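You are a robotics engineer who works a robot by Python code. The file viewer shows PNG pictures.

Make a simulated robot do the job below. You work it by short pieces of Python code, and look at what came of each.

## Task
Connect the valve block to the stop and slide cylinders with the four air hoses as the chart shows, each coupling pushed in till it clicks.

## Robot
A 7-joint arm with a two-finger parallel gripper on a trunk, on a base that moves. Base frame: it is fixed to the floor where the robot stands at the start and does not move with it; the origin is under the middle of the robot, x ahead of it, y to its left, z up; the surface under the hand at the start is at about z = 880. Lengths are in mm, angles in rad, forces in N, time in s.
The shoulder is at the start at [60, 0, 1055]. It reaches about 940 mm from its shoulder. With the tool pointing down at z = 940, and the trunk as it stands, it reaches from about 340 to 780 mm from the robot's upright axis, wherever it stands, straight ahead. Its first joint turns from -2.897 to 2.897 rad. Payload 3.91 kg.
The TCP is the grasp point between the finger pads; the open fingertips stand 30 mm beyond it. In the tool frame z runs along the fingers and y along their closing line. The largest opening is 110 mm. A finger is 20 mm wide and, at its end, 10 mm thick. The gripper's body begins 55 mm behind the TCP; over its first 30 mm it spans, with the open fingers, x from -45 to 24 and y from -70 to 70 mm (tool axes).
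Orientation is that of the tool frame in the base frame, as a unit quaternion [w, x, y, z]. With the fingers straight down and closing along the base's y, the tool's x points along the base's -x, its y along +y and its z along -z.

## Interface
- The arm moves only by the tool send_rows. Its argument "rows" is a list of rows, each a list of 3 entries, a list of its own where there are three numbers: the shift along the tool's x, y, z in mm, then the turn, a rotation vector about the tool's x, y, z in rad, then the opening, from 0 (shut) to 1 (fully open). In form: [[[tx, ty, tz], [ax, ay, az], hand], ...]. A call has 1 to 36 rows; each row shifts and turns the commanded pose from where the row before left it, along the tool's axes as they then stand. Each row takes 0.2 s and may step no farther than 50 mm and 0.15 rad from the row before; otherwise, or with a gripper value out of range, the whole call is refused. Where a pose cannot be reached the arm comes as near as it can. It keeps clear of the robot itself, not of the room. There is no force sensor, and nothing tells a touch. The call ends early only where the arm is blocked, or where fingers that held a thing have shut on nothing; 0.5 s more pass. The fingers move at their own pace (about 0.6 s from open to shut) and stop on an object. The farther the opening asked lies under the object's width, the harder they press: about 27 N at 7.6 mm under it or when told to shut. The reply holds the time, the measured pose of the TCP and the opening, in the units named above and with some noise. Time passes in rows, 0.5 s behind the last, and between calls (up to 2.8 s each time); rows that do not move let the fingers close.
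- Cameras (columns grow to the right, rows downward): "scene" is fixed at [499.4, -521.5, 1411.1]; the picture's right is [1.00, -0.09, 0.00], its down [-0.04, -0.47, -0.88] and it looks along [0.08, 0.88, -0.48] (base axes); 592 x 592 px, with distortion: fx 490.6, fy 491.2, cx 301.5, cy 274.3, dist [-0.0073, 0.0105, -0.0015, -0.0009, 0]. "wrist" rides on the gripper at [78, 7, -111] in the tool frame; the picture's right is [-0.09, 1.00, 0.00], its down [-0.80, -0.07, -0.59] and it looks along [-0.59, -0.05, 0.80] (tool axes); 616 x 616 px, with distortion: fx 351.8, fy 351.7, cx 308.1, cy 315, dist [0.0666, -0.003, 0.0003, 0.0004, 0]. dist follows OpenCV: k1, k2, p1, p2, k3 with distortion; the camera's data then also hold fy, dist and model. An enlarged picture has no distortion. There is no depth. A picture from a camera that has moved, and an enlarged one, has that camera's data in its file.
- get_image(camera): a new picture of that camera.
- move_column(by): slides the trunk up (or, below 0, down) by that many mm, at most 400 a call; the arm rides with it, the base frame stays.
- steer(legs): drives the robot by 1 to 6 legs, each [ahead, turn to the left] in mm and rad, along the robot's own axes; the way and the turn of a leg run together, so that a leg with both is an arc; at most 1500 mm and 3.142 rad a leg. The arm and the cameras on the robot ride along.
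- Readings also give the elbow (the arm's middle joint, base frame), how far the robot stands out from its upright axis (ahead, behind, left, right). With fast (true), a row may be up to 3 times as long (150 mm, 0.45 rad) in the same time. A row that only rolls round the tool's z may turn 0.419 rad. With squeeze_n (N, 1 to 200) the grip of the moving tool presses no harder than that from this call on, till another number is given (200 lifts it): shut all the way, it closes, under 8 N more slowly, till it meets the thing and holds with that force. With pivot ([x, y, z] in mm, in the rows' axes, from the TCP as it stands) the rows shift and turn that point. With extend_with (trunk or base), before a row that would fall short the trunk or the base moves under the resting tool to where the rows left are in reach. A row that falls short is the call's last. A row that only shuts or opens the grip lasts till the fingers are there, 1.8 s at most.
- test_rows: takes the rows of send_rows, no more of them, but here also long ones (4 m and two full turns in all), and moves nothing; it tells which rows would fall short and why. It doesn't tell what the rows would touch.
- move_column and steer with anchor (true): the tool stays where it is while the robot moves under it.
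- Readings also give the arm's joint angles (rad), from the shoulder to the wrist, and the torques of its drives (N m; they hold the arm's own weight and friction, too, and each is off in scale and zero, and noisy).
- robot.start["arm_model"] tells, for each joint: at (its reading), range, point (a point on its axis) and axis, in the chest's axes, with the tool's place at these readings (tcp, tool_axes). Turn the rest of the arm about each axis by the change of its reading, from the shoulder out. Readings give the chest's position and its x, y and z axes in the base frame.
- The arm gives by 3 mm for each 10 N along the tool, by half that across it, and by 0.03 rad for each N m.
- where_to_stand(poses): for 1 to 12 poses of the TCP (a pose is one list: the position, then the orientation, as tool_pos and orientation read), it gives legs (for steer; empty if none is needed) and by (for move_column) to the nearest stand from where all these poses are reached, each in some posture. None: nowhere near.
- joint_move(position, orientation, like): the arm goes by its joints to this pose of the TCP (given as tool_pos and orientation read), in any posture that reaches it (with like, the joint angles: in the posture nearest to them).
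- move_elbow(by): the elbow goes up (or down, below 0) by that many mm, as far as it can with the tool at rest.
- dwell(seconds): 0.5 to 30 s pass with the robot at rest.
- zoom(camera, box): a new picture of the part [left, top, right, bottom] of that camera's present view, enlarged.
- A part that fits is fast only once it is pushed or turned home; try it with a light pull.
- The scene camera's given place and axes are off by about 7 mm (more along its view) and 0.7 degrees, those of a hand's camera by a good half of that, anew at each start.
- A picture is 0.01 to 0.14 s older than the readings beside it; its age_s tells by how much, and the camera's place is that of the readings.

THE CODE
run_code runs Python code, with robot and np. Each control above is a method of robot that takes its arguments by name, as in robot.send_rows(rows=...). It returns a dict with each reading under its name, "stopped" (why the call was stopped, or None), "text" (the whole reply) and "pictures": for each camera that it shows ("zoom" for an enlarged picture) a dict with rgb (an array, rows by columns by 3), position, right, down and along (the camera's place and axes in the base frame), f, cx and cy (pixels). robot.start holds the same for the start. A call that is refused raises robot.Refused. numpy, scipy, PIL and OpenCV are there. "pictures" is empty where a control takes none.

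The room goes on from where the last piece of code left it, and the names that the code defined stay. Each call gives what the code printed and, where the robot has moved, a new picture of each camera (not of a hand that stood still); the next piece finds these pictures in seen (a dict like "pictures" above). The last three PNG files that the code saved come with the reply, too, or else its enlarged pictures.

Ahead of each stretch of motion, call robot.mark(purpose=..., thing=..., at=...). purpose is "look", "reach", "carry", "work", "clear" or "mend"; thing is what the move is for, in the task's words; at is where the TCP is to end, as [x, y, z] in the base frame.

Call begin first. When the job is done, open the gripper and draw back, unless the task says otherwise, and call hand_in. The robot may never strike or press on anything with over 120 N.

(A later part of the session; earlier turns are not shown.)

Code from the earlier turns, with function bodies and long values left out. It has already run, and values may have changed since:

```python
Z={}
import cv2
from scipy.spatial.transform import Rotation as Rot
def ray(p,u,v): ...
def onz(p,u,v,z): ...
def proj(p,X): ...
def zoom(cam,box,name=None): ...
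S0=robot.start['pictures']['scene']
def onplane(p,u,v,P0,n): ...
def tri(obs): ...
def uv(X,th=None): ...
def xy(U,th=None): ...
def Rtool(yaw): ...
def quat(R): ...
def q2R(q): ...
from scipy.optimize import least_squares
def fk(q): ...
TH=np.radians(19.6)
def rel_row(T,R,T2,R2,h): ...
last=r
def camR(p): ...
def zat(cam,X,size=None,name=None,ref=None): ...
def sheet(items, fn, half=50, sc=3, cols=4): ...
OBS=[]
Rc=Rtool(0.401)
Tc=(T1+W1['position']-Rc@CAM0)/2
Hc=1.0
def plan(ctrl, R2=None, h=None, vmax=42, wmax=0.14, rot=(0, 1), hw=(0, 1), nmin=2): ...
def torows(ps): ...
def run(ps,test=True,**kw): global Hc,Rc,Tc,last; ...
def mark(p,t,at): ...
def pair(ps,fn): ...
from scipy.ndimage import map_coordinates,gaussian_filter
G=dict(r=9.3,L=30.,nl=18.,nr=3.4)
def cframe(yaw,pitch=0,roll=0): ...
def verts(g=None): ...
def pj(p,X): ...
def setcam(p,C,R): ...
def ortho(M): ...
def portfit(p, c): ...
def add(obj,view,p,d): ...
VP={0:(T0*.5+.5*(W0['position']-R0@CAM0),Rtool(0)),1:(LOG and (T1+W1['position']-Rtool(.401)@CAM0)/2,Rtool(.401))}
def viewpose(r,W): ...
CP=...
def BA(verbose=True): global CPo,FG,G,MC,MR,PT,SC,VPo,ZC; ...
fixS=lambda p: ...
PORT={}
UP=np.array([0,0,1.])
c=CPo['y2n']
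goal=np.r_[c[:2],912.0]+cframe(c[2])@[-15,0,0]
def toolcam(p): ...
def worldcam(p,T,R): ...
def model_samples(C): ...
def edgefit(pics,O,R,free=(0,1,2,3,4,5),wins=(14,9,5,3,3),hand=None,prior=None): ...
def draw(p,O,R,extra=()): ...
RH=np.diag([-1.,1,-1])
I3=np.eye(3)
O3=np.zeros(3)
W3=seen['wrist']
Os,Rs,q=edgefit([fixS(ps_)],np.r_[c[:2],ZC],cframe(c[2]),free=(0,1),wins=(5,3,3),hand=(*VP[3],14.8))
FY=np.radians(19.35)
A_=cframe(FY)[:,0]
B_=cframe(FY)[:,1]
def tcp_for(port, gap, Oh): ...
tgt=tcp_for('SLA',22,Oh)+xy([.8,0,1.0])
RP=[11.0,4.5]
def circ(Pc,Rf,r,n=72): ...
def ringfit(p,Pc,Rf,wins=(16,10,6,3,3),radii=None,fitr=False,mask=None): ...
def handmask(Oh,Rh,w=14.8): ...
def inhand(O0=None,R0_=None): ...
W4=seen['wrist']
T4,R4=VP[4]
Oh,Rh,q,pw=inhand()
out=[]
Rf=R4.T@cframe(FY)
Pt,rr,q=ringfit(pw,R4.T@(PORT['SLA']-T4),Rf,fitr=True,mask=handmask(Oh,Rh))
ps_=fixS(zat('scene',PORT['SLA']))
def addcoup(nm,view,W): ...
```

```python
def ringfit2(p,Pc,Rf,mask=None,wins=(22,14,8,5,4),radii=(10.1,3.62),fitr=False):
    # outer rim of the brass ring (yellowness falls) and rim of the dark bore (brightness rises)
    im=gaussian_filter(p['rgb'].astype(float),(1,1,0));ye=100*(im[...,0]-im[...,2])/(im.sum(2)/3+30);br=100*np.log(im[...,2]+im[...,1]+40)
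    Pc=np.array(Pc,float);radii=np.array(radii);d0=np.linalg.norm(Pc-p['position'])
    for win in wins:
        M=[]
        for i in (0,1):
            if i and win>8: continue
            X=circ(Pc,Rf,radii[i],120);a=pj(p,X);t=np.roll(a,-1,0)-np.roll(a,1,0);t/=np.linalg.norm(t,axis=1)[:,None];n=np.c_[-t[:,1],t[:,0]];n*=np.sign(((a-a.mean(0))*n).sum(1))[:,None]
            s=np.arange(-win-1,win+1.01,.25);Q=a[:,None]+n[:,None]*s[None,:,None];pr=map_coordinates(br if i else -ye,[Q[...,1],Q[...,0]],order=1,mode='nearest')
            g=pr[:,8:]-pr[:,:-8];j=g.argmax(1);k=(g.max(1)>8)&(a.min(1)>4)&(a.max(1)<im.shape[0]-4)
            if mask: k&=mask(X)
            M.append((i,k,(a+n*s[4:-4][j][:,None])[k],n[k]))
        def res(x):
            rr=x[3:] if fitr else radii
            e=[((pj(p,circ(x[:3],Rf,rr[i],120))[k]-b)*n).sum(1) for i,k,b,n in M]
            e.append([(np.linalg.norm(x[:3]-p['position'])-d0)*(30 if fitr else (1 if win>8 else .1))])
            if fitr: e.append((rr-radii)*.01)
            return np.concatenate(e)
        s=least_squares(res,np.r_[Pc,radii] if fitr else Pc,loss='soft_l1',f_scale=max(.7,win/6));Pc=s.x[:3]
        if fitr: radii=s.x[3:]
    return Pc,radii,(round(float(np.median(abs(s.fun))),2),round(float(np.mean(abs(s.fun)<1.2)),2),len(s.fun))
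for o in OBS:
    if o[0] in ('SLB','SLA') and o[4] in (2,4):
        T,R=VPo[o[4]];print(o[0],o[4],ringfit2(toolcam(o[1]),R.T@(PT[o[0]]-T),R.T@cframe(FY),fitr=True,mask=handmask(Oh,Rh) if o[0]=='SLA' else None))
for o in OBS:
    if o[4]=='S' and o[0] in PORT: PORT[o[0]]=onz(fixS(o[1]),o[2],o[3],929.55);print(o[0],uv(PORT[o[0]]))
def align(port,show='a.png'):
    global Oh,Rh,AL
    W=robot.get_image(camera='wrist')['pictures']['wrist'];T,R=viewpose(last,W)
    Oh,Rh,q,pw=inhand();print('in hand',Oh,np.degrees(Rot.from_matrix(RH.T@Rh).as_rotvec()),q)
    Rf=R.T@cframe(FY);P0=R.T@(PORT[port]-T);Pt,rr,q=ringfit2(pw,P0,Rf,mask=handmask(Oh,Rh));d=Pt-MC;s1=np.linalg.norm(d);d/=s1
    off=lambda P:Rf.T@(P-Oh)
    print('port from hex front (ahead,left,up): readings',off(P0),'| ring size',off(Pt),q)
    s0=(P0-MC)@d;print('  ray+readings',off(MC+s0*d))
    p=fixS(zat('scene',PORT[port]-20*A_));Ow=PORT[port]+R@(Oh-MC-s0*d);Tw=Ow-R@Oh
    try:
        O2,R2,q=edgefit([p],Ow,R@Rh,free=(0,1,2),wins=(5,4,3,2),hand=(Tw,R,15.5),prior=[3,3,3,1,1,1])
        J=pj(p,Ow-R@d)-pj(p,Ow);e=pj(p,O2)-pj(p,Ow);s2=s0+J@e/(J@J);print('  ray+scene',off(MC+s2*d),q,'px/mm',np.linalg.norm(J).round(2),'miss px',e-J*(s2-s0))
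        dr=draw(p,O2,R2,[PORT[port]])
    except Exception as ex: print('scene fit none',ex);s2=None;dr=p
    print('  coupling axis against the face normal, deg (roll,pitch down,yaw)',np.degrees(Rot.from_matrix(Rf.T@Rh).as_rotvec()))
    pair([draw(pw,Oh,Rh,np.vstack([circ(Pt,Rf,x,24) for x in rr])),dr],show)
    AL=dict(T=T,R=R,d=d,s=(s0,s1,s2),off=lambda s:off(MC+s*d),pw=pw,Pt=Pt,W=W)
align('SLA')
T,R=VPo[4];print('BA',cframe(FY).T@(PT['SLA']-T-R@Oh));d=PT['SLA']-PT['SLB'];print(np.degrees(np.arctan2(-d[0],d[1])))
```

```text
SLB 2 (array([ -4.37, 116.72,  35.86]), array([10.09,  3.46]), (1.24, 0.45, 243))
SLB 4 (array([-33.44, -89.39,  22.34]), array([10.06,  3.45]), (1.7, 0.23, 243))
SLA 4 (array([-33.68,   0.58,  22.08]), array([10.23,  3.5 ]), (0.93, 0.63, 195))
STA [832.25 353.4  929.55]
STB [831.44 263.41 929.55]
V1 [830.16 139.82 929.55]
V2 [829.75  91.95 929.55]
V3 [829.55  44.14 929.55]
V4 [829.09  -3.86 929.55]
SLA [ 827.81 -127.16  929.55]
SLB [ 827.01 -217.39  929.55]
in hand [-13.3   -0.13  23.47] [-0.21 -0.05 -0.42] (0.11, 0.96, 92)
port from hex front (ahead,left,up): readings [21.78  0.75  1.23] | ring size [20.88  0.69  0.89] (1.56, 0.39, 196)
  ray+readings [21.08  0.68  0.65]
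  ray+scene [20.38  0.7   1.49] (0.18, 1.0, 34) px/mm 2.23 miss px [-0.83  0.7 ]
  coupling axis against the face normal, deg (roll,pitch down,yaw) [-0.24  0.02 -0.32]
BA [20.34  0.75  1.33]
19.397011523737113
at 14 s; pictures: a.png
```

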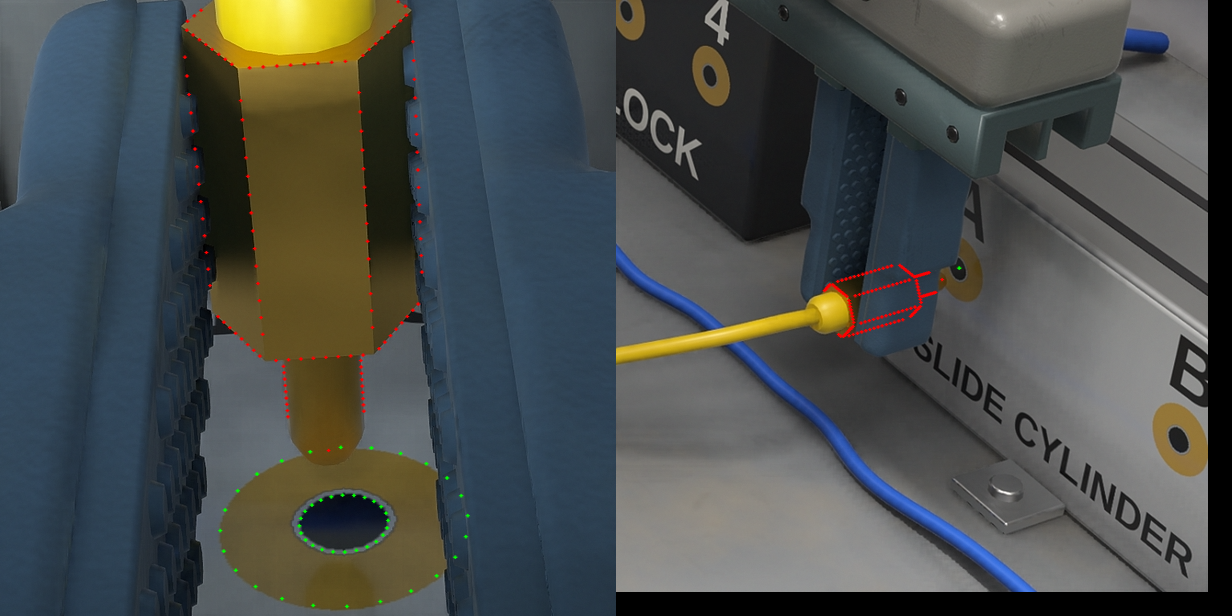

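```python
def force(r,r0):
    q=np.array(r['joint angles']);Cx=np.array(r['chest axes']).T
    f=lambda q:(lambda a:a[0]+a[1]@[0,0,24])(fk(q))
    J=np.array([(f(q+1e-4*e)-f(q))/1e-4/1e3 for e in np.eye(7)])
    return uv(Cx@np.linalg.lstsq(J,np.array(r['joint torques'])-r0['joint torques'],rcond=None)[0])
def push(off,over=3.5):
    b=Tc+off[1]*B_+off[2]*UP;g=off[0]
    ps=[(b+max(g-19,0)*A_,Rc,0.),(b+(g-17)*A_,Rc,0.)]+[(b+(g+x)*A_,Rc,0.) for x in (-14.5,-12,-9,-6,-3,0,over*.6,over)]
    return run(ps)
def seat(port,show='a.png'):
    global Oh,Rh
    Oh,Rh,q,pw=inhand();print('in hand',Oh,np.degrees(Rot.from_matrix(RH.T@Rh).as_rotvec()),q)
    W=robot.get_image(camera='wrist')['pictures']['wrist'];T,R=viewpose(last,W);Rf=R.T@cframe(FY)
    print('port from hex front by readings',cframe(FY).T@(PORT[port]-T-R@Oh))
    p=fixS(zat('scene',PORT[port]-20*A_))
    try:
        g=(PORT[port]-T-R@Oh)@A_;Ow=PORT[port]-max(g,0)*A_
        O2,R2,q=edgefit([p],Ow,R@Rh,free=(0,),wins=(7,5,3,2),hand=(Ow-R@Oh,R,15.5),prior=[3,3,3,1,1,1]);print('gap by scene',((PORT[port]-O2)@A_).round(2),q)
    except Exception as ex: print('scene fit none')
    pair([pw,p],show)
r0=last
mark('work','yellow air hose coupling into SLIDE A',tcp_for('SLA',0,Oh))
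r=push([20.5,.7,1.3]);print('force',force(r,r0));seat('SLA')
```

```text
10 rows; stopped: None | cmd [ 817.81 -126.01  955.14] meas-cmd [-3.83 -1.53 -1.84] rot mrad [ 2.07 11.82 -0.19] grip 14.8
   q [0.449, 0.887, 0.161, 1.114, -0.138, 1.164, -0.225] tau [-1.85, -25.37, 2.28, -10.72, 0.37, -2.22, -0.02] trunk [-500.0, 110.0]
force [11.23 -0.66  0.3 ]
in hand [-13.13  -0.06  23.31] [-0.46  0.1  -0.14] (0.21, 1.0, 72)
port from hex front by readings [ 1.92  0.27 -1.23]
gap by scene 2.01 (0.23, 1.0, 40)
at 16 s; pictures: scene, wrist, a.png
```

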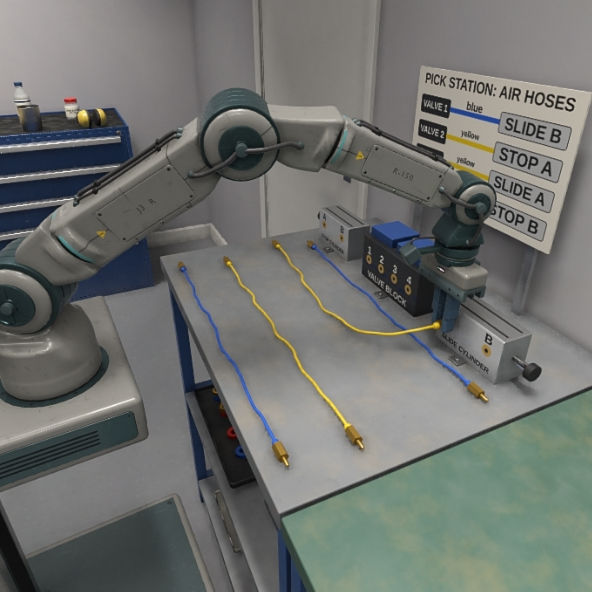

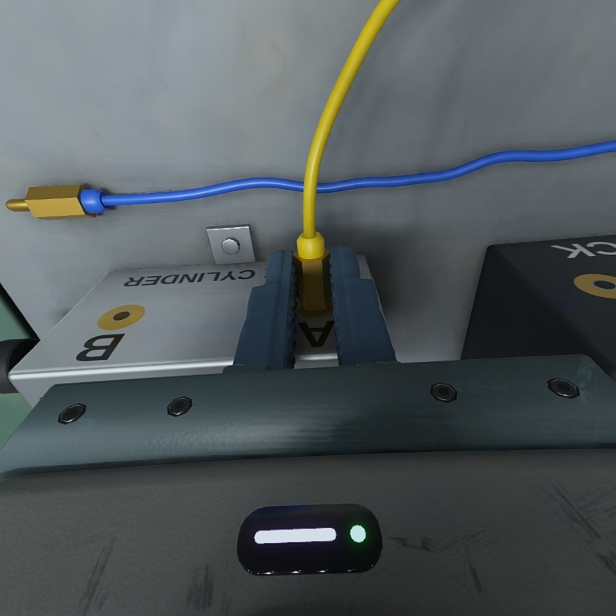

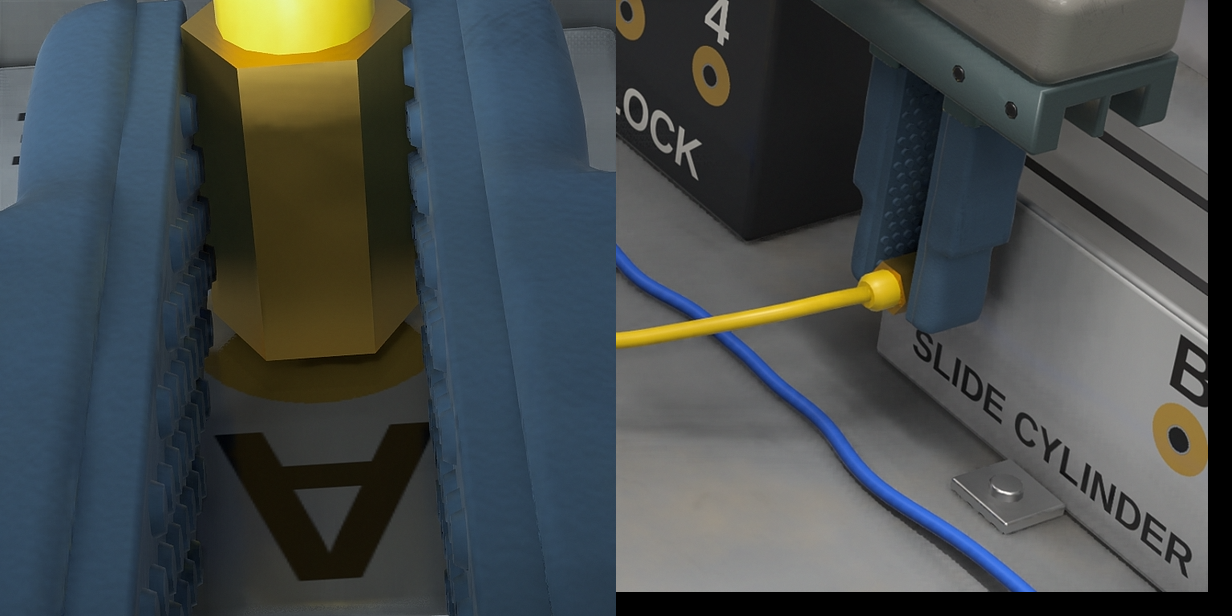

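```python
def gapw():
    pw=toolcam(zoom('wrist',[262,250,365,353]));im=gaussian_filter(pw['rgb'].astype(float),(1,1,0));ye=100*(im[...,0]-im[...,2])/(im.sum(2)/3+30)
    a=np.radians(np.linspace(58,122,40));gs=np.arange(-1.5,16,.05);sc=[]
    Rn=Rh@Rot.from_euler('x',-Rot.from_matrix(RH.T@Rh).as_rotvec()[0]).as_matrix()
    for g in gs:
        f=lambda r_:(lambda Q:map_coordinates(ye,[Q[:,1],Q[:,0]],order=1))(pj(pw,Oh+np.c_[0*a+g,r_*np.cos(a),r_*np.sin(a)]@Rn.T))
        sc.append(np.mean(f(9.85)-f(10.35)))
    g=gs[np.argmax(sc)];print('gap by ring',round(g,2),'contrast',round(max(sc),1));return g
gapw()
r=run([(Tc+x*A_,Rc,0.) for x in (1.7,3.4,5)]);print('force',force(r,r0));seat('SLA');gapw()
```

```text
gap by ring 1.75 contrast 43.6
3 rows; stopped: None | cmd [ 822.81 -126.04  955.14] meas-cmd [-6.75 -0.13 -1.44] rot mrad [ 5.42 19.36 -4.14] grip 14.8
   q [0.443, 0.902, 0.159, 1.082, -0.138, 1.189, -0.225] tau [-3.31, -27.27, 3.44, -13.63, 0.58, -4.54, 0.0] trunk [-500.0, 110.0]
force [20.3  -1.23  1.41]
in hand [-13.14  -0.05  23.52] [-0.46  0.17 -0.07] (0.25, 1.0, 71)
port from hex front by readings [-0.67 -0.75 -0.54]
gap by scene 0.08 (0.01, 1.0, 40)
gap by ring -0.2 contrast 43.8
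at 17 s; pictures: scene, wrist, a.png
```

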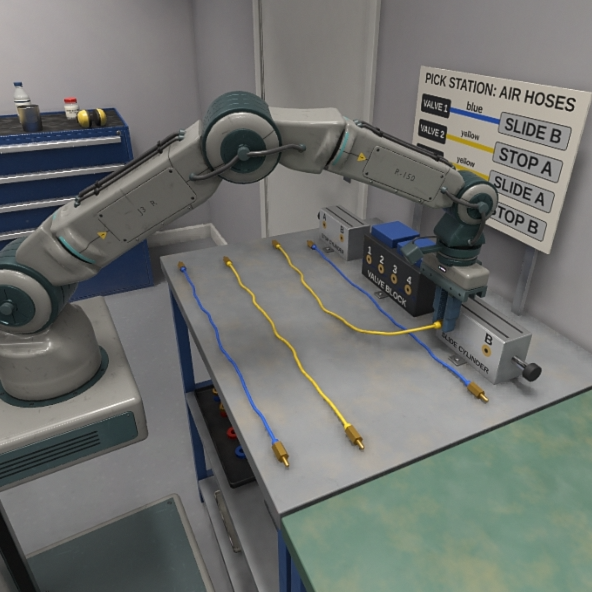

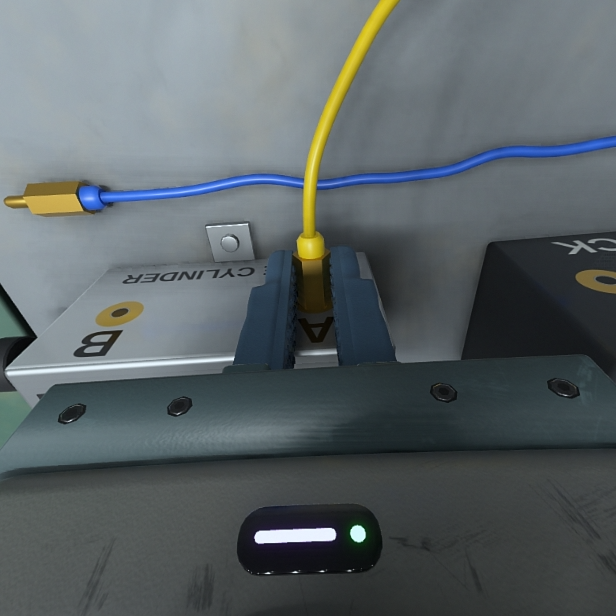

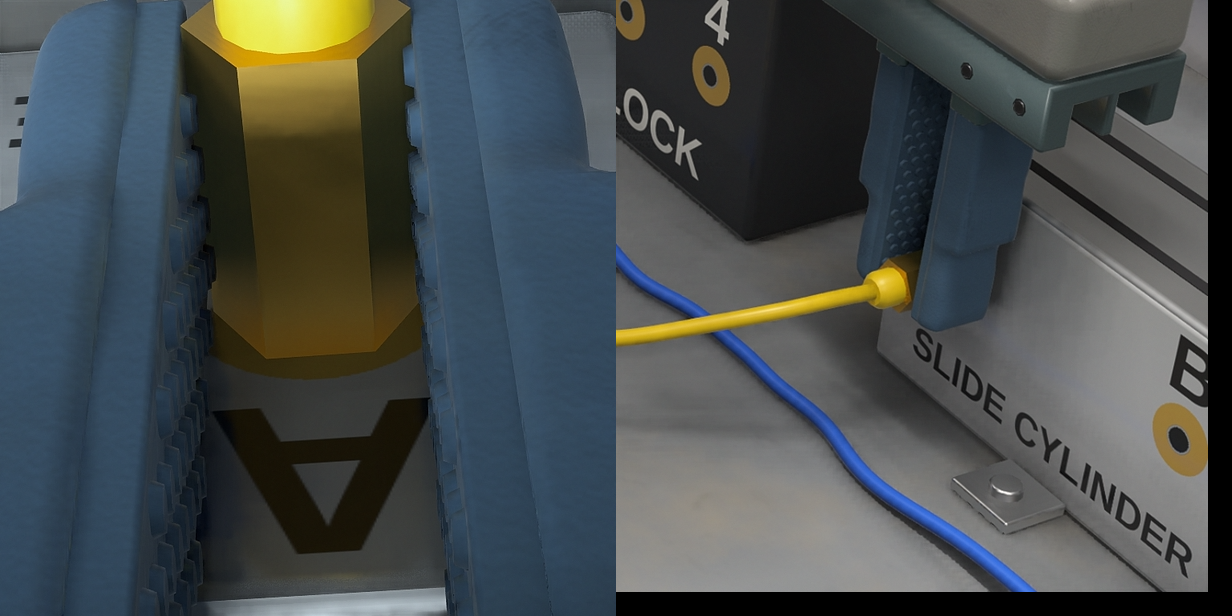

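```python
Tn=Tc-8.5*A_
mark('work','light pull on the coupling in SLIDE A',tcp_for('SLA',0,Oh))
r=run([(Tn+x*A_,Rc,0.) for x in (3.5,-1,-3.2)]);print('force',force(r,r0));seat('SLA');gapw()
def find_scene(guess,yaw0,show='b.png',dy=(-40,-20,0,20,40),rad=60):
    # coupling lying on the bench: brass blob, then edges
    p=fixS(zat('scene',guess));hsv=cv2.cvtColor(cv2.GaussianBlur(p['rgb'],(0,0),1),cv2.COLOR_RGB2HSV)
    m=((hsv[...,0]>12)&(hsv[...,0]<23)&(hsv[...,1]>110)&(hsv[...,1]<215)&(hsv[...,2]>45)).astype(np.uint8);m=cv2.morphologyEx(m,cv2.MORPH_OPEN,np.ones((5,5),np.uint8))
    n,lab,st,ce=cv2.connectedComponentsWithStats(m);c0=pj(p,guess);ok=[i for i in range(1,n) if st[i,4]>500];i=min(ok,key=lambda i:np.linalg.norm(ce[i]-c0))
    Cn=onz(p,*ce[i],ZC);best=None;M=(lab==i)
    def sil(O,R):
        im=np.zeros(M.shape,np.uint8);vt=verts()
        for X in (np.array([vt[k] for k in vt if k!='tip']),np.vstack([circ(O3,I3,3,12),circ(np.array([12.,0,0]),I3,3,12),[14,0,0]])):
            cv2.fillConvexPoly(im,cv2.convexHull((pj(p,O+X@R.T)*16).astype(np.int32)),1,cv2.LINE_8,4)
        return im>0
    for y in yaw0+np.radians(np.arange(-75,76,3)):
        R=cframe(y);O=Cn+R@[11,0,0];S=sil(O,R);cc=np.argwhere(S).mean(0)[::-1];O=O+Cn-onz(p,*cc,ZC);S=sil(O,R);iou=(S&M).sum()/(S|M).sum()
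        if best is None or iou>best[0]: best=(iou,O,R)
    O,R,q=edgefit([p],best[1],best[2],free=(0,1,5),wins=(4,3,2));y=np.arctan2(R[1,0],R[0,0])
    print('scene: hex front',uv(O),'yaw',np.degrees(y-TH).round(1),q,'iou',round(best[0],2));pair([draw(p,O,R)],show);return O,y
NX=find_scene(onz(fixS(S0),278,246,ZC),TH+np.pi/2)
```

```text
3 rows; stopped: None | cmd [ 811.11 -125.98  955.14] meas-cmd [ 4.45 -0.1  -1.94] rot mrad [-2.31 -1.63 -2.16] grip 14.8
   q [0.45, 0.873, 0.161, 1.138, -0.136, 1.136, -0.225] tau [0.24, -25.12, 1.11, -5.37, 0.04, 1.69, -0.06] trunk [-500.0, 110.0]
force [-7.    2.17  3.24]
in hand [-13.08  -0.06  23.35] [-0.5  -0.04 -0.06] (0.01, 1.0, 71)
port from hex front by readings [-0.14 -0.4  -0.71]
gap by scene 0.1 (0.02, 1.0, 44)
gap by ring 0.1 contrast 43.7
scene: hex front [714.45 402.29 886.48] yaw 80.5 (0.92, 0.63, 35) iou 0.55
at 18 s; pictures: scene, wrist, a.png, b.png
```

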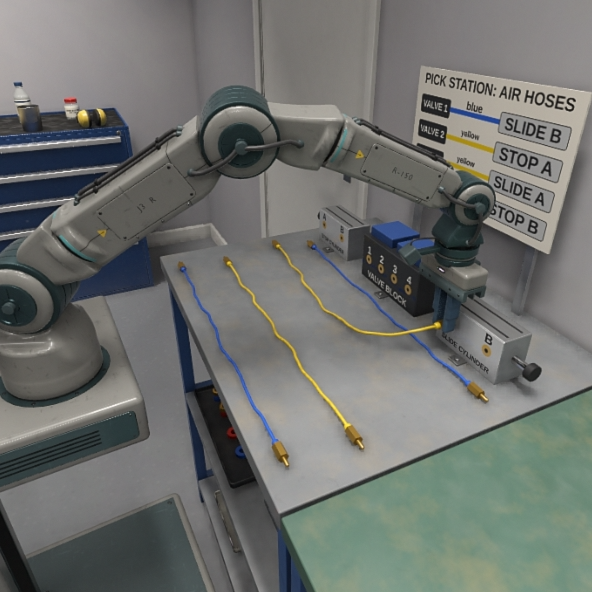

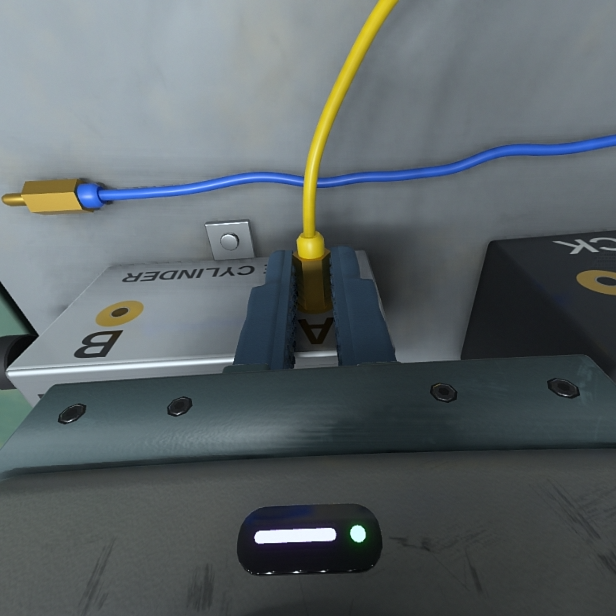

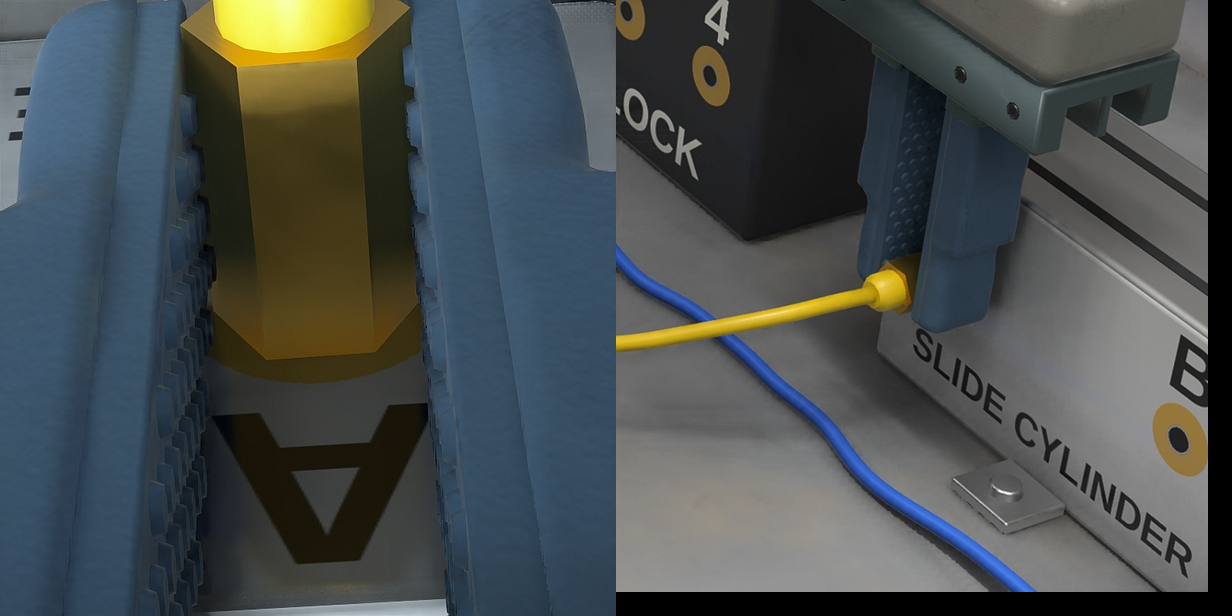

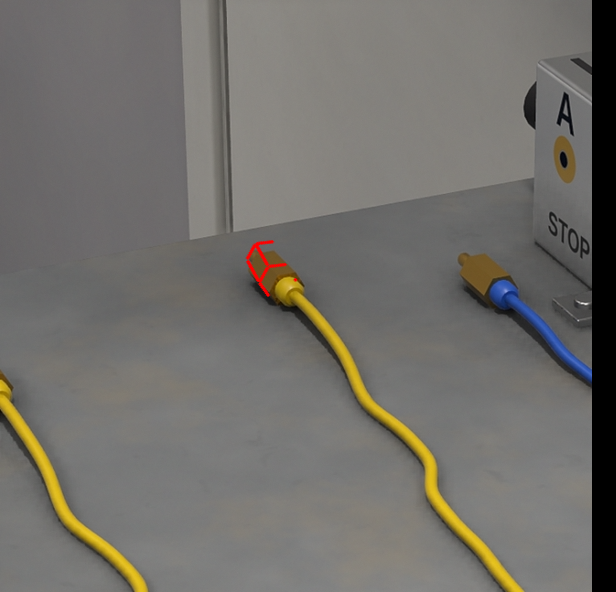

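```python
g=onz(fixS(S0),278,246,ZC);p=fixS(zat('scene',g));Cn=onz(p,273,273,ZC);best=None
for y in TH+np.radians([88,94,100,106]):
    O,R,q=edgefit([p],Cn+cframe(y)@[12,0,0],cframe(y),free=(0,1,5),wins=(4,3,2,2));y2=np.arctan2(R[1,0],R[0,0]);print(uv(O),np.degrees(y2-TH),q)
    if best is None or q[0]<best[0]: best=(q[0],O,y2)
NX=best[1:]
assert abs(np.degrees(NX[1]-TH)-97)<15
def leave_to(O,yaw,thing,prev,h0=0.27,h1=0.36,zh=955,R2=None,via=None):
    global Tc,Rc,Hc
    mark('clear',prev,Tc+[0,0,28]-8*A_)
    run([(Tc,Rc,h0),(Tc+[0,0,10]-1*A_,Rc,h0),(Tc+[0,0,28]-8*A_,Rc,h0)])
    g=np.r_[O[:2],912]+cframe(yaw)@[-14.5,0,0];tgt=np.r_[g[:2],zh]
    mark('reach',thing,g)
    return run(plan((via or [Tc+[0,0,45]-110*A_,tgt+[0,0,90]])+[tgt],Rtool(yaw) if R2 is None else R2,h1,rot=(.06,.94)))
r=leave_to(*NX,'yellow air hose, left coupling','coupling in SLIDE A')
```

```text
[710.73 393.21 886.48] 89.87051004371628 (0.05, 0.84, 57)
[710.72 393.24 886.48] 89.92227715574931 (0.03, 0.82, 57)
[710.67 393.05 886.48] 90.91645100891452 (0.18, 0.77, 57)
[710.7  393.12 886.48] 90.39843418667242 (0.16, 0.75, 57)
3 rows; stopped: None | cmd [ 803.11 -125.95  983.14] meas-cmd [ 0.94  0.03 -1.44] rot mrad [ 0.69  3.94 -2.16] grip 29.6
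   q [0.461, 0.819, 0.164, 1.157, -0.127, 1.18, -0.234] tau [-0.2, -24.21, 1.2, -7.1, 0.02, 0.01, 0.03] trunk [-500.0, 110.0]
15 rows; stopped: None | cmd [710.7  378.74 955.  ] meas-cmd [ 2.75  1.99 -3.5 ] rot mrad [0.   0.   3.05] grip 38.7
   q [-0.152, 0.812, 0.55, 1.375, -0.445, 1.079, -0.742] tau [0.26, -22.31, 3.76, -6.32, 0.04, -0.03, 0.02] trunk [-500.0, 110.0]
at 23 s; pictures: scene, wrist, 108_zoom.png
```

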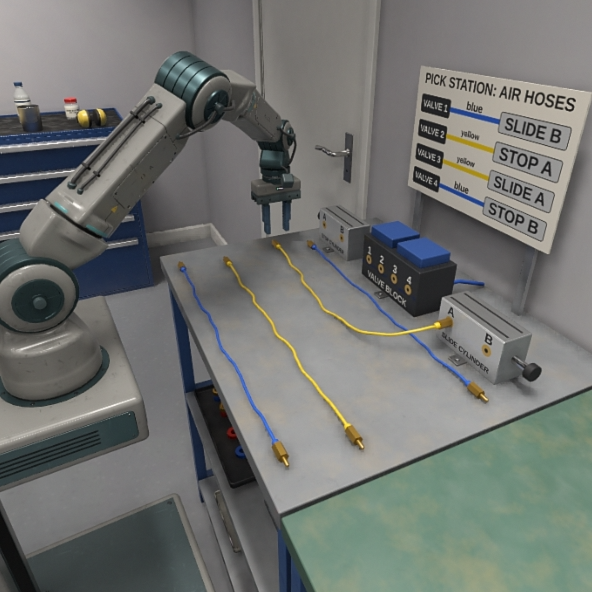

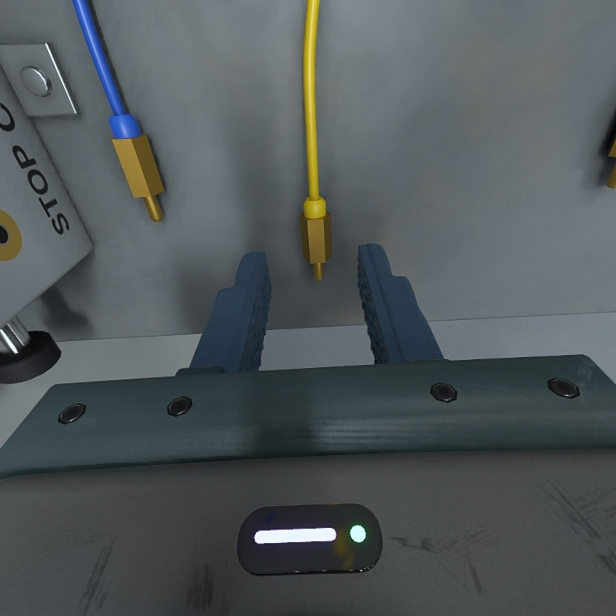

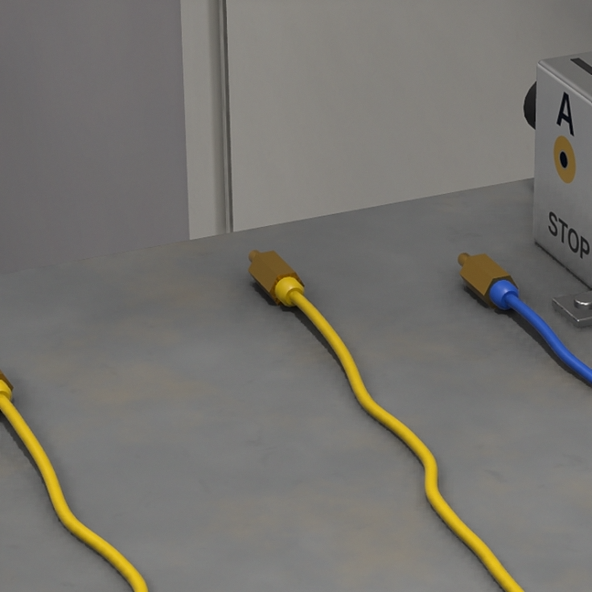

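```python
def look_lying(O,yaw,show='a.png'):
    global LK
    W=robot.get_image(camera='wrist')['pictures']['wrist'];T,R=viewpose(last,W)
    p=zat('wrist',O+cframe(yaw)@[-8,0,0],ref=worldcam(W,T,R));pc=worldcam(p,T,R);best=None
    for dx in (-3,0,3):
        for dy in (-1.5,0,1.5):
            try:
                O2,R2,q=edgefit([pc],O+cframe(yaw)@[dx,dy,0],cframe(yaw),free=(0,1,5),wins=(22,14,8));O2,R2,q=edgefit([pc],O2,R2,wins=(6,4,3,3))
            except Exception: continue
            if best is None or q[1]*q[2]>best[2][1]*best[2][2]: best=(O2,R2,q)
    O2,R2,q=best;e=Rot.from_matrix(R2).as_euler('ZYX')
    print('hex front',uv(O2),'yaw,pitch,roll',np.degrees(e-[TH,0,0]),q,'| tool-cmd',uv(T-Tc),'in tool',R.T@(O2-T))
    if show: pair([draw(pc,O2,R2)],show)
    LK=dict(O=O2,R=R2,yaw=(e[0]-TH+np.pi)%(2*np.pi)-np.pi+TH,T=T,Rt=R,p=p,pc=pc);return LK
def reg(nm,view,L):
    add(nm,view,L['p'],{k:pj(L['pc'],L['O']+L['R']@verts()[k]) for k in ('F0','F1','F2','F3','B0','B1','B2','B3')})
def reg_scene(nm,O,y):
    p=zat('scene',O);O,R,q=edgefit([fixS(p)],O,cframe(y),free=(0,1,5),wins=(7,5,3,2,2));print(nm,'scene',uv(O),q)
    add(nm,'S',p,{k:pj(fixS(p),O+R@verts()[k]) for k in ('F1','F2','F3','B0','B1','B2','B3')});CP[nm]=[O[0],O[1],y];return O
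W5=seen['wrist'];VP[5]=viewpose(last,W5)
g=onz(worldcam(W5,*VP[5]),150,192,ZC);L=look_lying(g,TH+np.pi/2,'b.png');reg('b2f',5,L);reg_scene('b2f',np.r_[L['O'][:2],ZC],L['yaw'])
L=look_lying(*NX);reg('y2f',5,L);reg_scene('y2f',*NX)
add('',5,W5,dict()) 
OBS=[o for o in OBS if not(o[0]=='V4' and o[4]==4)]
BA();G.update(r=8.0,L=24.0,nl=14.0,nr=3.0)
for o in OBS:
    if o[4]=='S' and o[0] in PORT: PORT[o[0]]=onz(fixS(o[1]),o[2],o[3],ZC-6.93+50);print(o[0],uv(PORT[o[0]]))
```

```text
hex front [790.91 352.78 886.95] yaw,pitch,roll [89.68 -0.13  0.24] (0.01, 1.0, 97) | tool-cmd [ 2.49  1.77 -2.58] in tool [ 27.99 -77.65  65.43]
b2f scene [790.68 352.52 886.48] (0.03, 0.91, 99)
hex front [711.25 393.05 887.15] yaw,pitch,roll [89.46  0.02 -0.06] (0.24, 0.97, 126) | tool-cmd [ 2.49  1.77 -2.58] in tool [-12.52   1.88  65.28]
y2f scene [710.76 392.92 886.48] (0.21, 0.8, 55)
  res b2n_F2 2 [-2.48 -0.27]
  finger 0 1 -1 [-3.03 -0.3 ]
rms 0.4639921468841083 scene [-6.88 -5.26  0.61] [-1.08 -2.51 -7.26] mount [-1.99 -2.96  1.3 ] +- [0.26 0.22 0.53] [-1.27  4.56 -7.99] +- [1.09 1.3  1.28]
{'r': 8.01, 'L': 24.03, 'nl': 13.86, 'nr': 3.3} zc 886.5210519933022 0.602700008688222 table 879.5827713400535 fg [ 9.72  0.66 29.79]
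 view 0 [0.53 0.2  0.29] [-0.3  -0.55  0.43]
 view 1 [-0.02  0.21 -0.2 ] [0.2  0.29 0.81]
 view 2 [-0.68 -0.69 -0.08] [0.35 0.71 0.02]
 view 3 [-0.52  0.38  0.24] [-0.21  0.19 -0.51]
 view 4 [ 0.98  0.03 -0.02] [ 0.69 -0.17  0.04]
 view 5 [-0.12 -0.13 -0.23] [-0.3  -0.34  0.15]
  b1n [ 461.62 -240.39  886.52] -90.99580160028873
  b2f [790.91 352.7  886.52] 89.64806975155862
  b2n [ 786.24 -259.86  886.52] -90.3463196336597
  y1n [ 566.27 -257.48  886.52] -90.42267728731052
  y2f [711.11 393.13 886.52] 89.46507142477866
  y2n [ 712.05 -230.01  886.52] -89.9514249370578
  SLA [ 827.28 -127.45  929.68]
  SLB [ 826.93 -217.43  929.5 ]
  boltSL [ 815.98 -172.03  885.44]
  boltST [819.65 308.48 886.55]
  boltV [818.13  68.87 885.52]
STA [832.53 353.6  929.59]
STB [831.68 263.57 929.59]
V1 [830.36 139.93 929.59]
V2 [829.93  92.04 929.59]
V3 [829.72  44.21 929.59]
V4 [829.23  -3.82 929.59]
SLA [ 827.91 -127.16  929.59]
SLB [ 827.08 -217.42  929.59]
at 23 s; pictures: b.png, a.png
```

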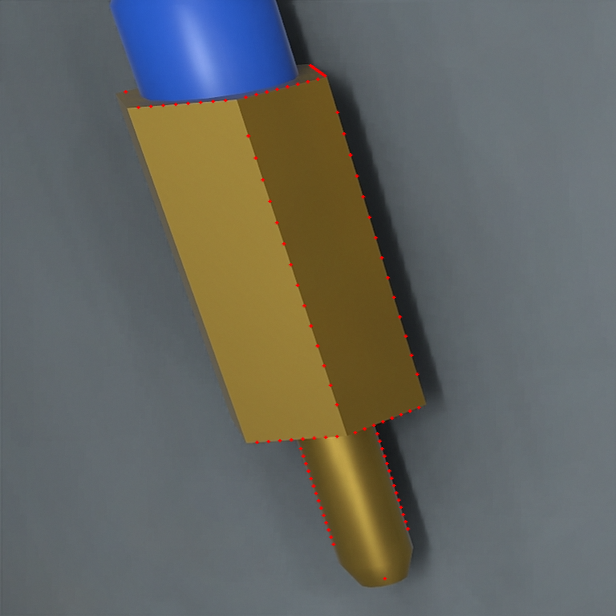

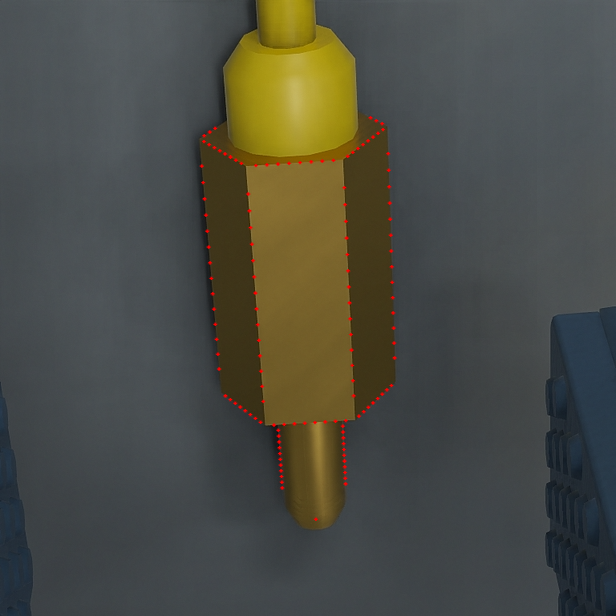

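```python
def grasp(thing,L=None,ahead=14.5,depth=25.3,tilt=None,h=0.29):
    global Oh,Rh
    L=L or LK;Rw=Rtool(L['yaw']) if tilt is None else tilt@Rtool(L['yaw'])
    goal=L['O']-Rw@[-ahead,0,depth];cmd=Tc+goal-L['T'];Rg=Rw@L['Rt'].T@Rc
    mark('reach',thing,goal)
    ps=plan([cmd+[0,0,22],cmd],Rg,h,vmax=22);ps.append((cmd,Rg,0.0));r=run(ps)
    Oh,Rh,q,pw=inhand(np.array([-ahead,0,depth]),Rw.T@L['R']);print('in hand',Oh,np.degrees(Rot.from_matrix(RH.T@Rh).as_rotvec()),q)
    pair([draw(pw,Oh,Rh),fixS(zat('scene',goal-[0,0,15]))],'a.png');return r
r=grasp('yellow air hose, left coupling')
```

```text
5 rows; stopped: None | cmd [708.63 376.79 915.03] meas-cmd [ 1.43  0.06 -2.83] rot mrad [-0.69  1.93 -2.79] grip 14.6
   q [-0.159, 0.85, 0.522, 1.424, -0.464, 0.993, -0.709] tau [-0.55, -21.56, 3.55, -6.35, 0.02, 0.08, -0.02] trunk [-500.0, 110.0]
in hand [-15.87   0.11  25.44] [-0.58  0.25  0.48] (0.23, 0.88, 95)
at 25 s; pictures: scene, wrist, a.png
```

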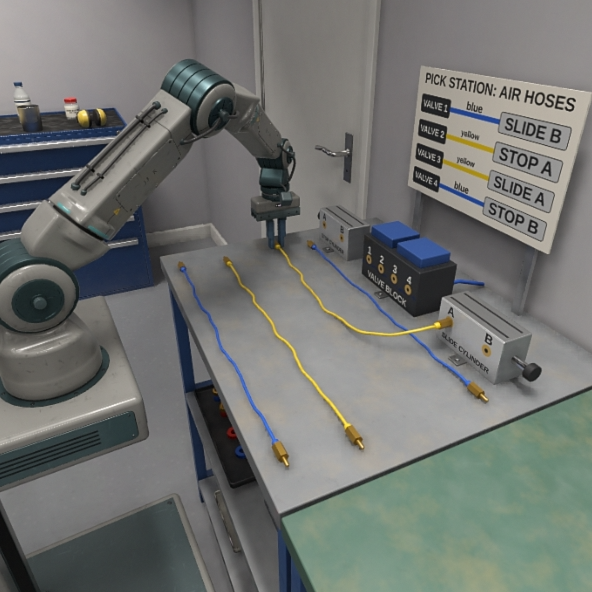

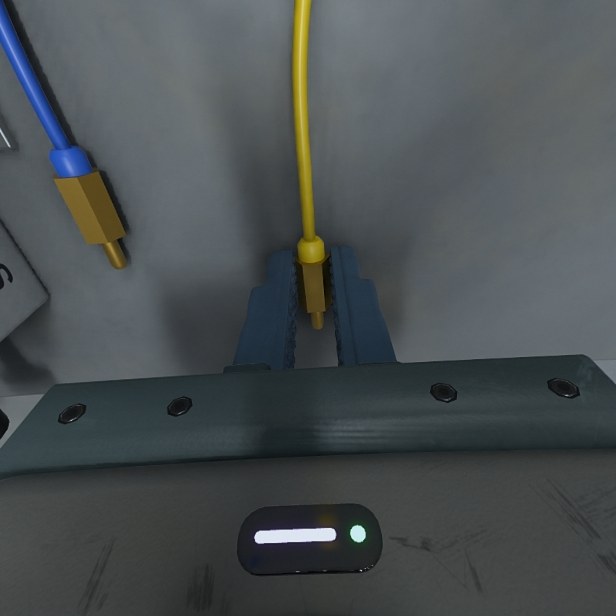

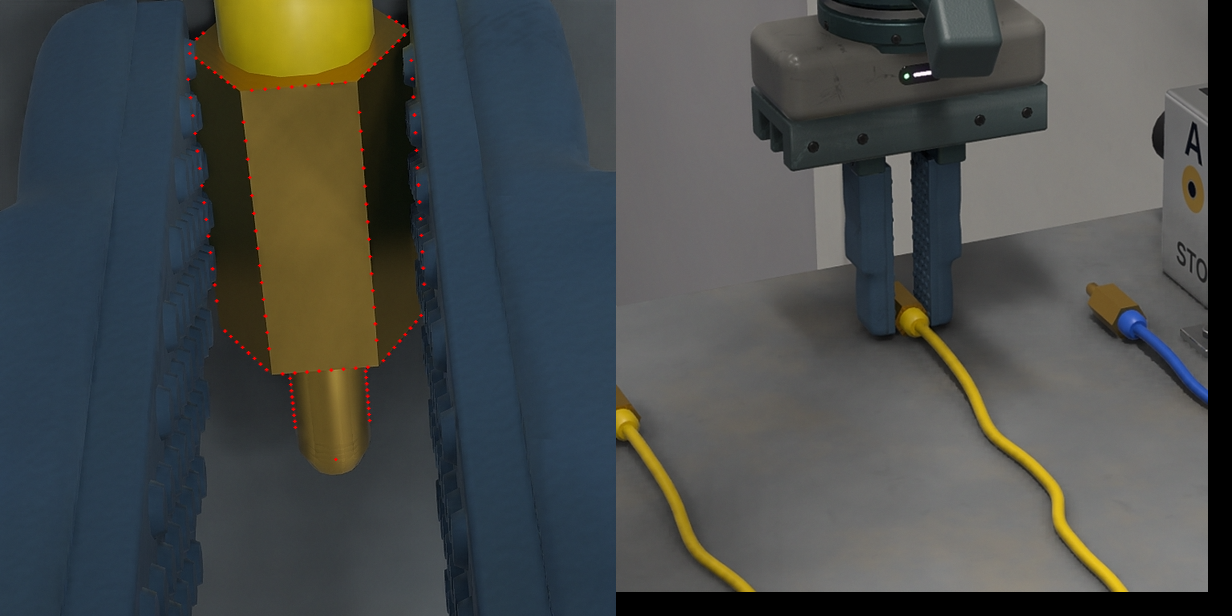

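```python
tgt=tcp_for('V3',22,Oh)+xy([0,0,2.3])
mark('carry','yellow air hose coupling to VALVE 3',tcp_for('V3',0,Oh))
r=run(plan([Tc+[0,0,70],xy([775,300,965]),tgt-60*A_,tgt],Rtool(FY),rot=(.04,.7),vmax=34));r0=r
align('V3')
```

```text
17 rows; stopped: None | cmd [791.85  44.27 957.33] meas-cmd [ 0.92 -0.05 -0.63] rot mrad [0.34 1.97 1.78] grip 14.6
   q [0.211, 0.733, 0.173, 1.401, -0.136, 1.021, 0.049] tau [-0.38, -22.2, 0.91, -6.49, -0.08, -0.02, 0.0] trunk [-500.0, 110.0]
in hand [-15.8    0.08  25.31] [-0.71  0.31  0.4 ] (0.22, 1.0, 92)
port from hex front (ahead,left,up): readings [22.26  0.72 -1.44] | ring size [21.02  0.27 -0.84] (1.2, 0.51, 198)
  ray+readings [21.82  0.24 -1.8 ]
  ray+scene [20.76  0.27 -0.52] (0.17, 1.0, 22) px/mm 2.18 miss px [-0.81  0.72]
  coupling axis against the face normal, deg (roll,pitch down,yaw) [-0.68  0.37  0.6 ]
at 28 s; pictures: scene, wrist, a.png
```

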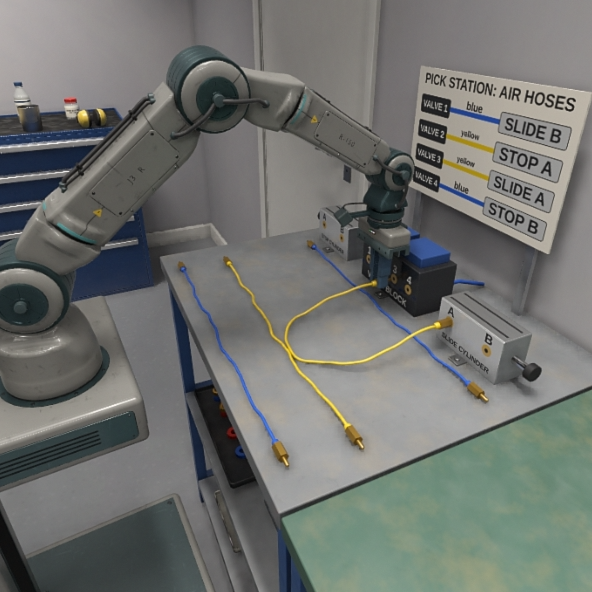

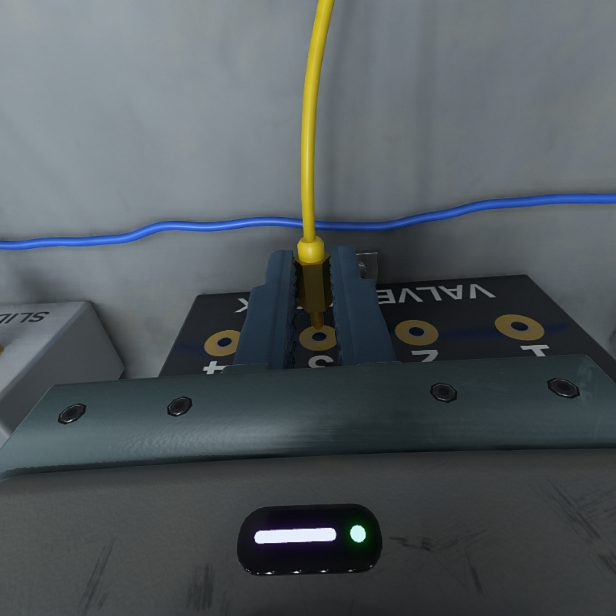

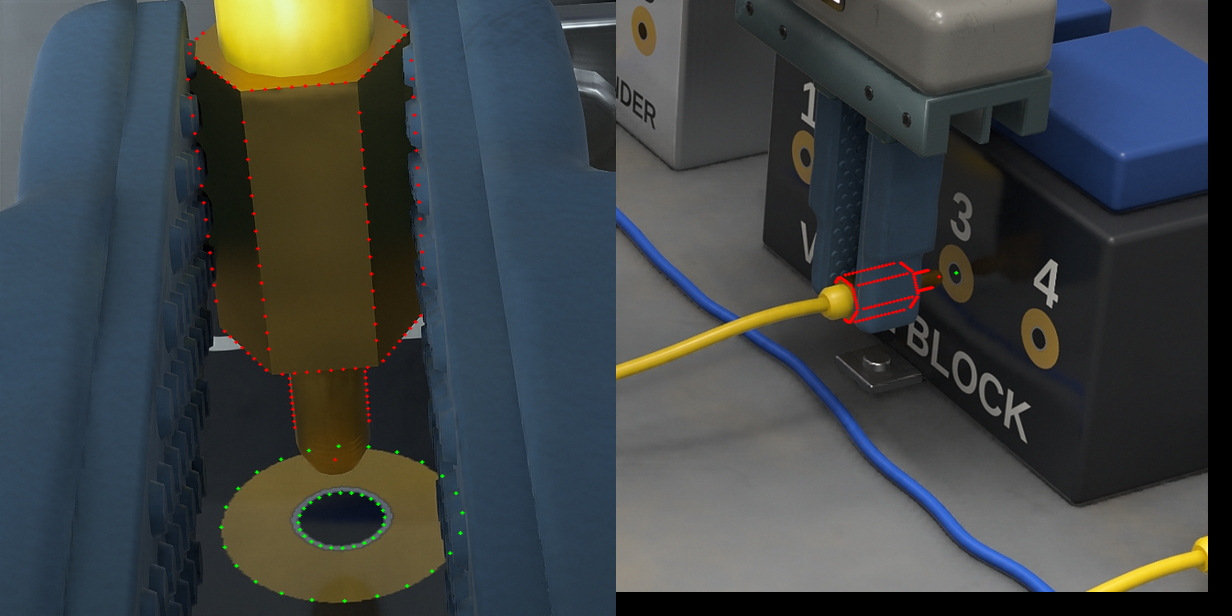

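```python
def plug(port,off,label,over=8.5):
    global Tn
    b=Tc+off[1]*B_+off[2]*UP;g=off[0];Tn=b+g*A_
    mark('work',label,tcp_for(port,0,Oh))
    xs=[x for x in (-19,-17,-14.5,-12,-9,-5.5,-2,1.5,4.5,7,over) if x>-g]
    r=run([(Tn+x*A_,Rc,0.) for x in xs]);print('force',force(r,r0));seat(port,'b.png');gp=gapw()
    if gp<0.5 and r['stopped'] is None: pull(port,label)
def pull(port,label):
    mark('work','light pull: '+label,tcp_for(port,0,Oh))
    r=run([(Tn+x*A_,Rc,0.) for x in (3.5,-1,-3.2)]);print('force',force(r,r0));seat(port);gapw()
plug('V3',[20.9,.15,-.7],'yellow air hose coupling in VALVE 3')
```

```text
11 rows; stopped: None | cmd [821.25  44.29 956.63] meas-cmd [-6.65 -1.68 -0.53] rot mrad [ 1.48 20.04  1.78] grip 14.6
   q [0.197, 0.808, 0.169, 1.26, -0.136, 1.107, 0.044] tau [-0.2, -24.62, 1.25, -13.51, -0.36, -4.38, -0.06] trunk [-500.0, 110.0]
force [19.3  -0.84  0.15]
in hand [-15.84  -0.03  25.48] [-0.62 -0.11 -0.06] (0.2, 0.99, 72)
port from hex front by readings [ 0.42  1.64 -0.99]
gap by scene 0.25 (0.26, 1.0, 21)
gap by ring -0.25 contrast 13.5
3 rows; stopped: None | cmd [809.55  44.34 956.63] meas-cmd [ 3.76 -1.17 -0.23] rot mrad [  0.25 -10.19   1.78] grip 14.6
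   q [0.202, 0.777, 0.169, 1.318, -0.136, 1.047, 0.045] tau [0.91, -22.38, 1.29, -3.5, 0.1, 2.36, -0.08] trunk [-500.0, 110.0]
force [-10.4   -0.42   2.47]
in hand [-15.73  -0.08  25.29] [-0.8  -0.49 -0.16] (0.13, 0.99, 72)
port from hex front by readings [ 1.09  0.77 -1.68]
gap by scene 0.38 (0.24, 1.0, 19)
gap by ring 0.35 contrast 14.2
at 32 s; pictures: scene, wrist, b.png, a.png
```

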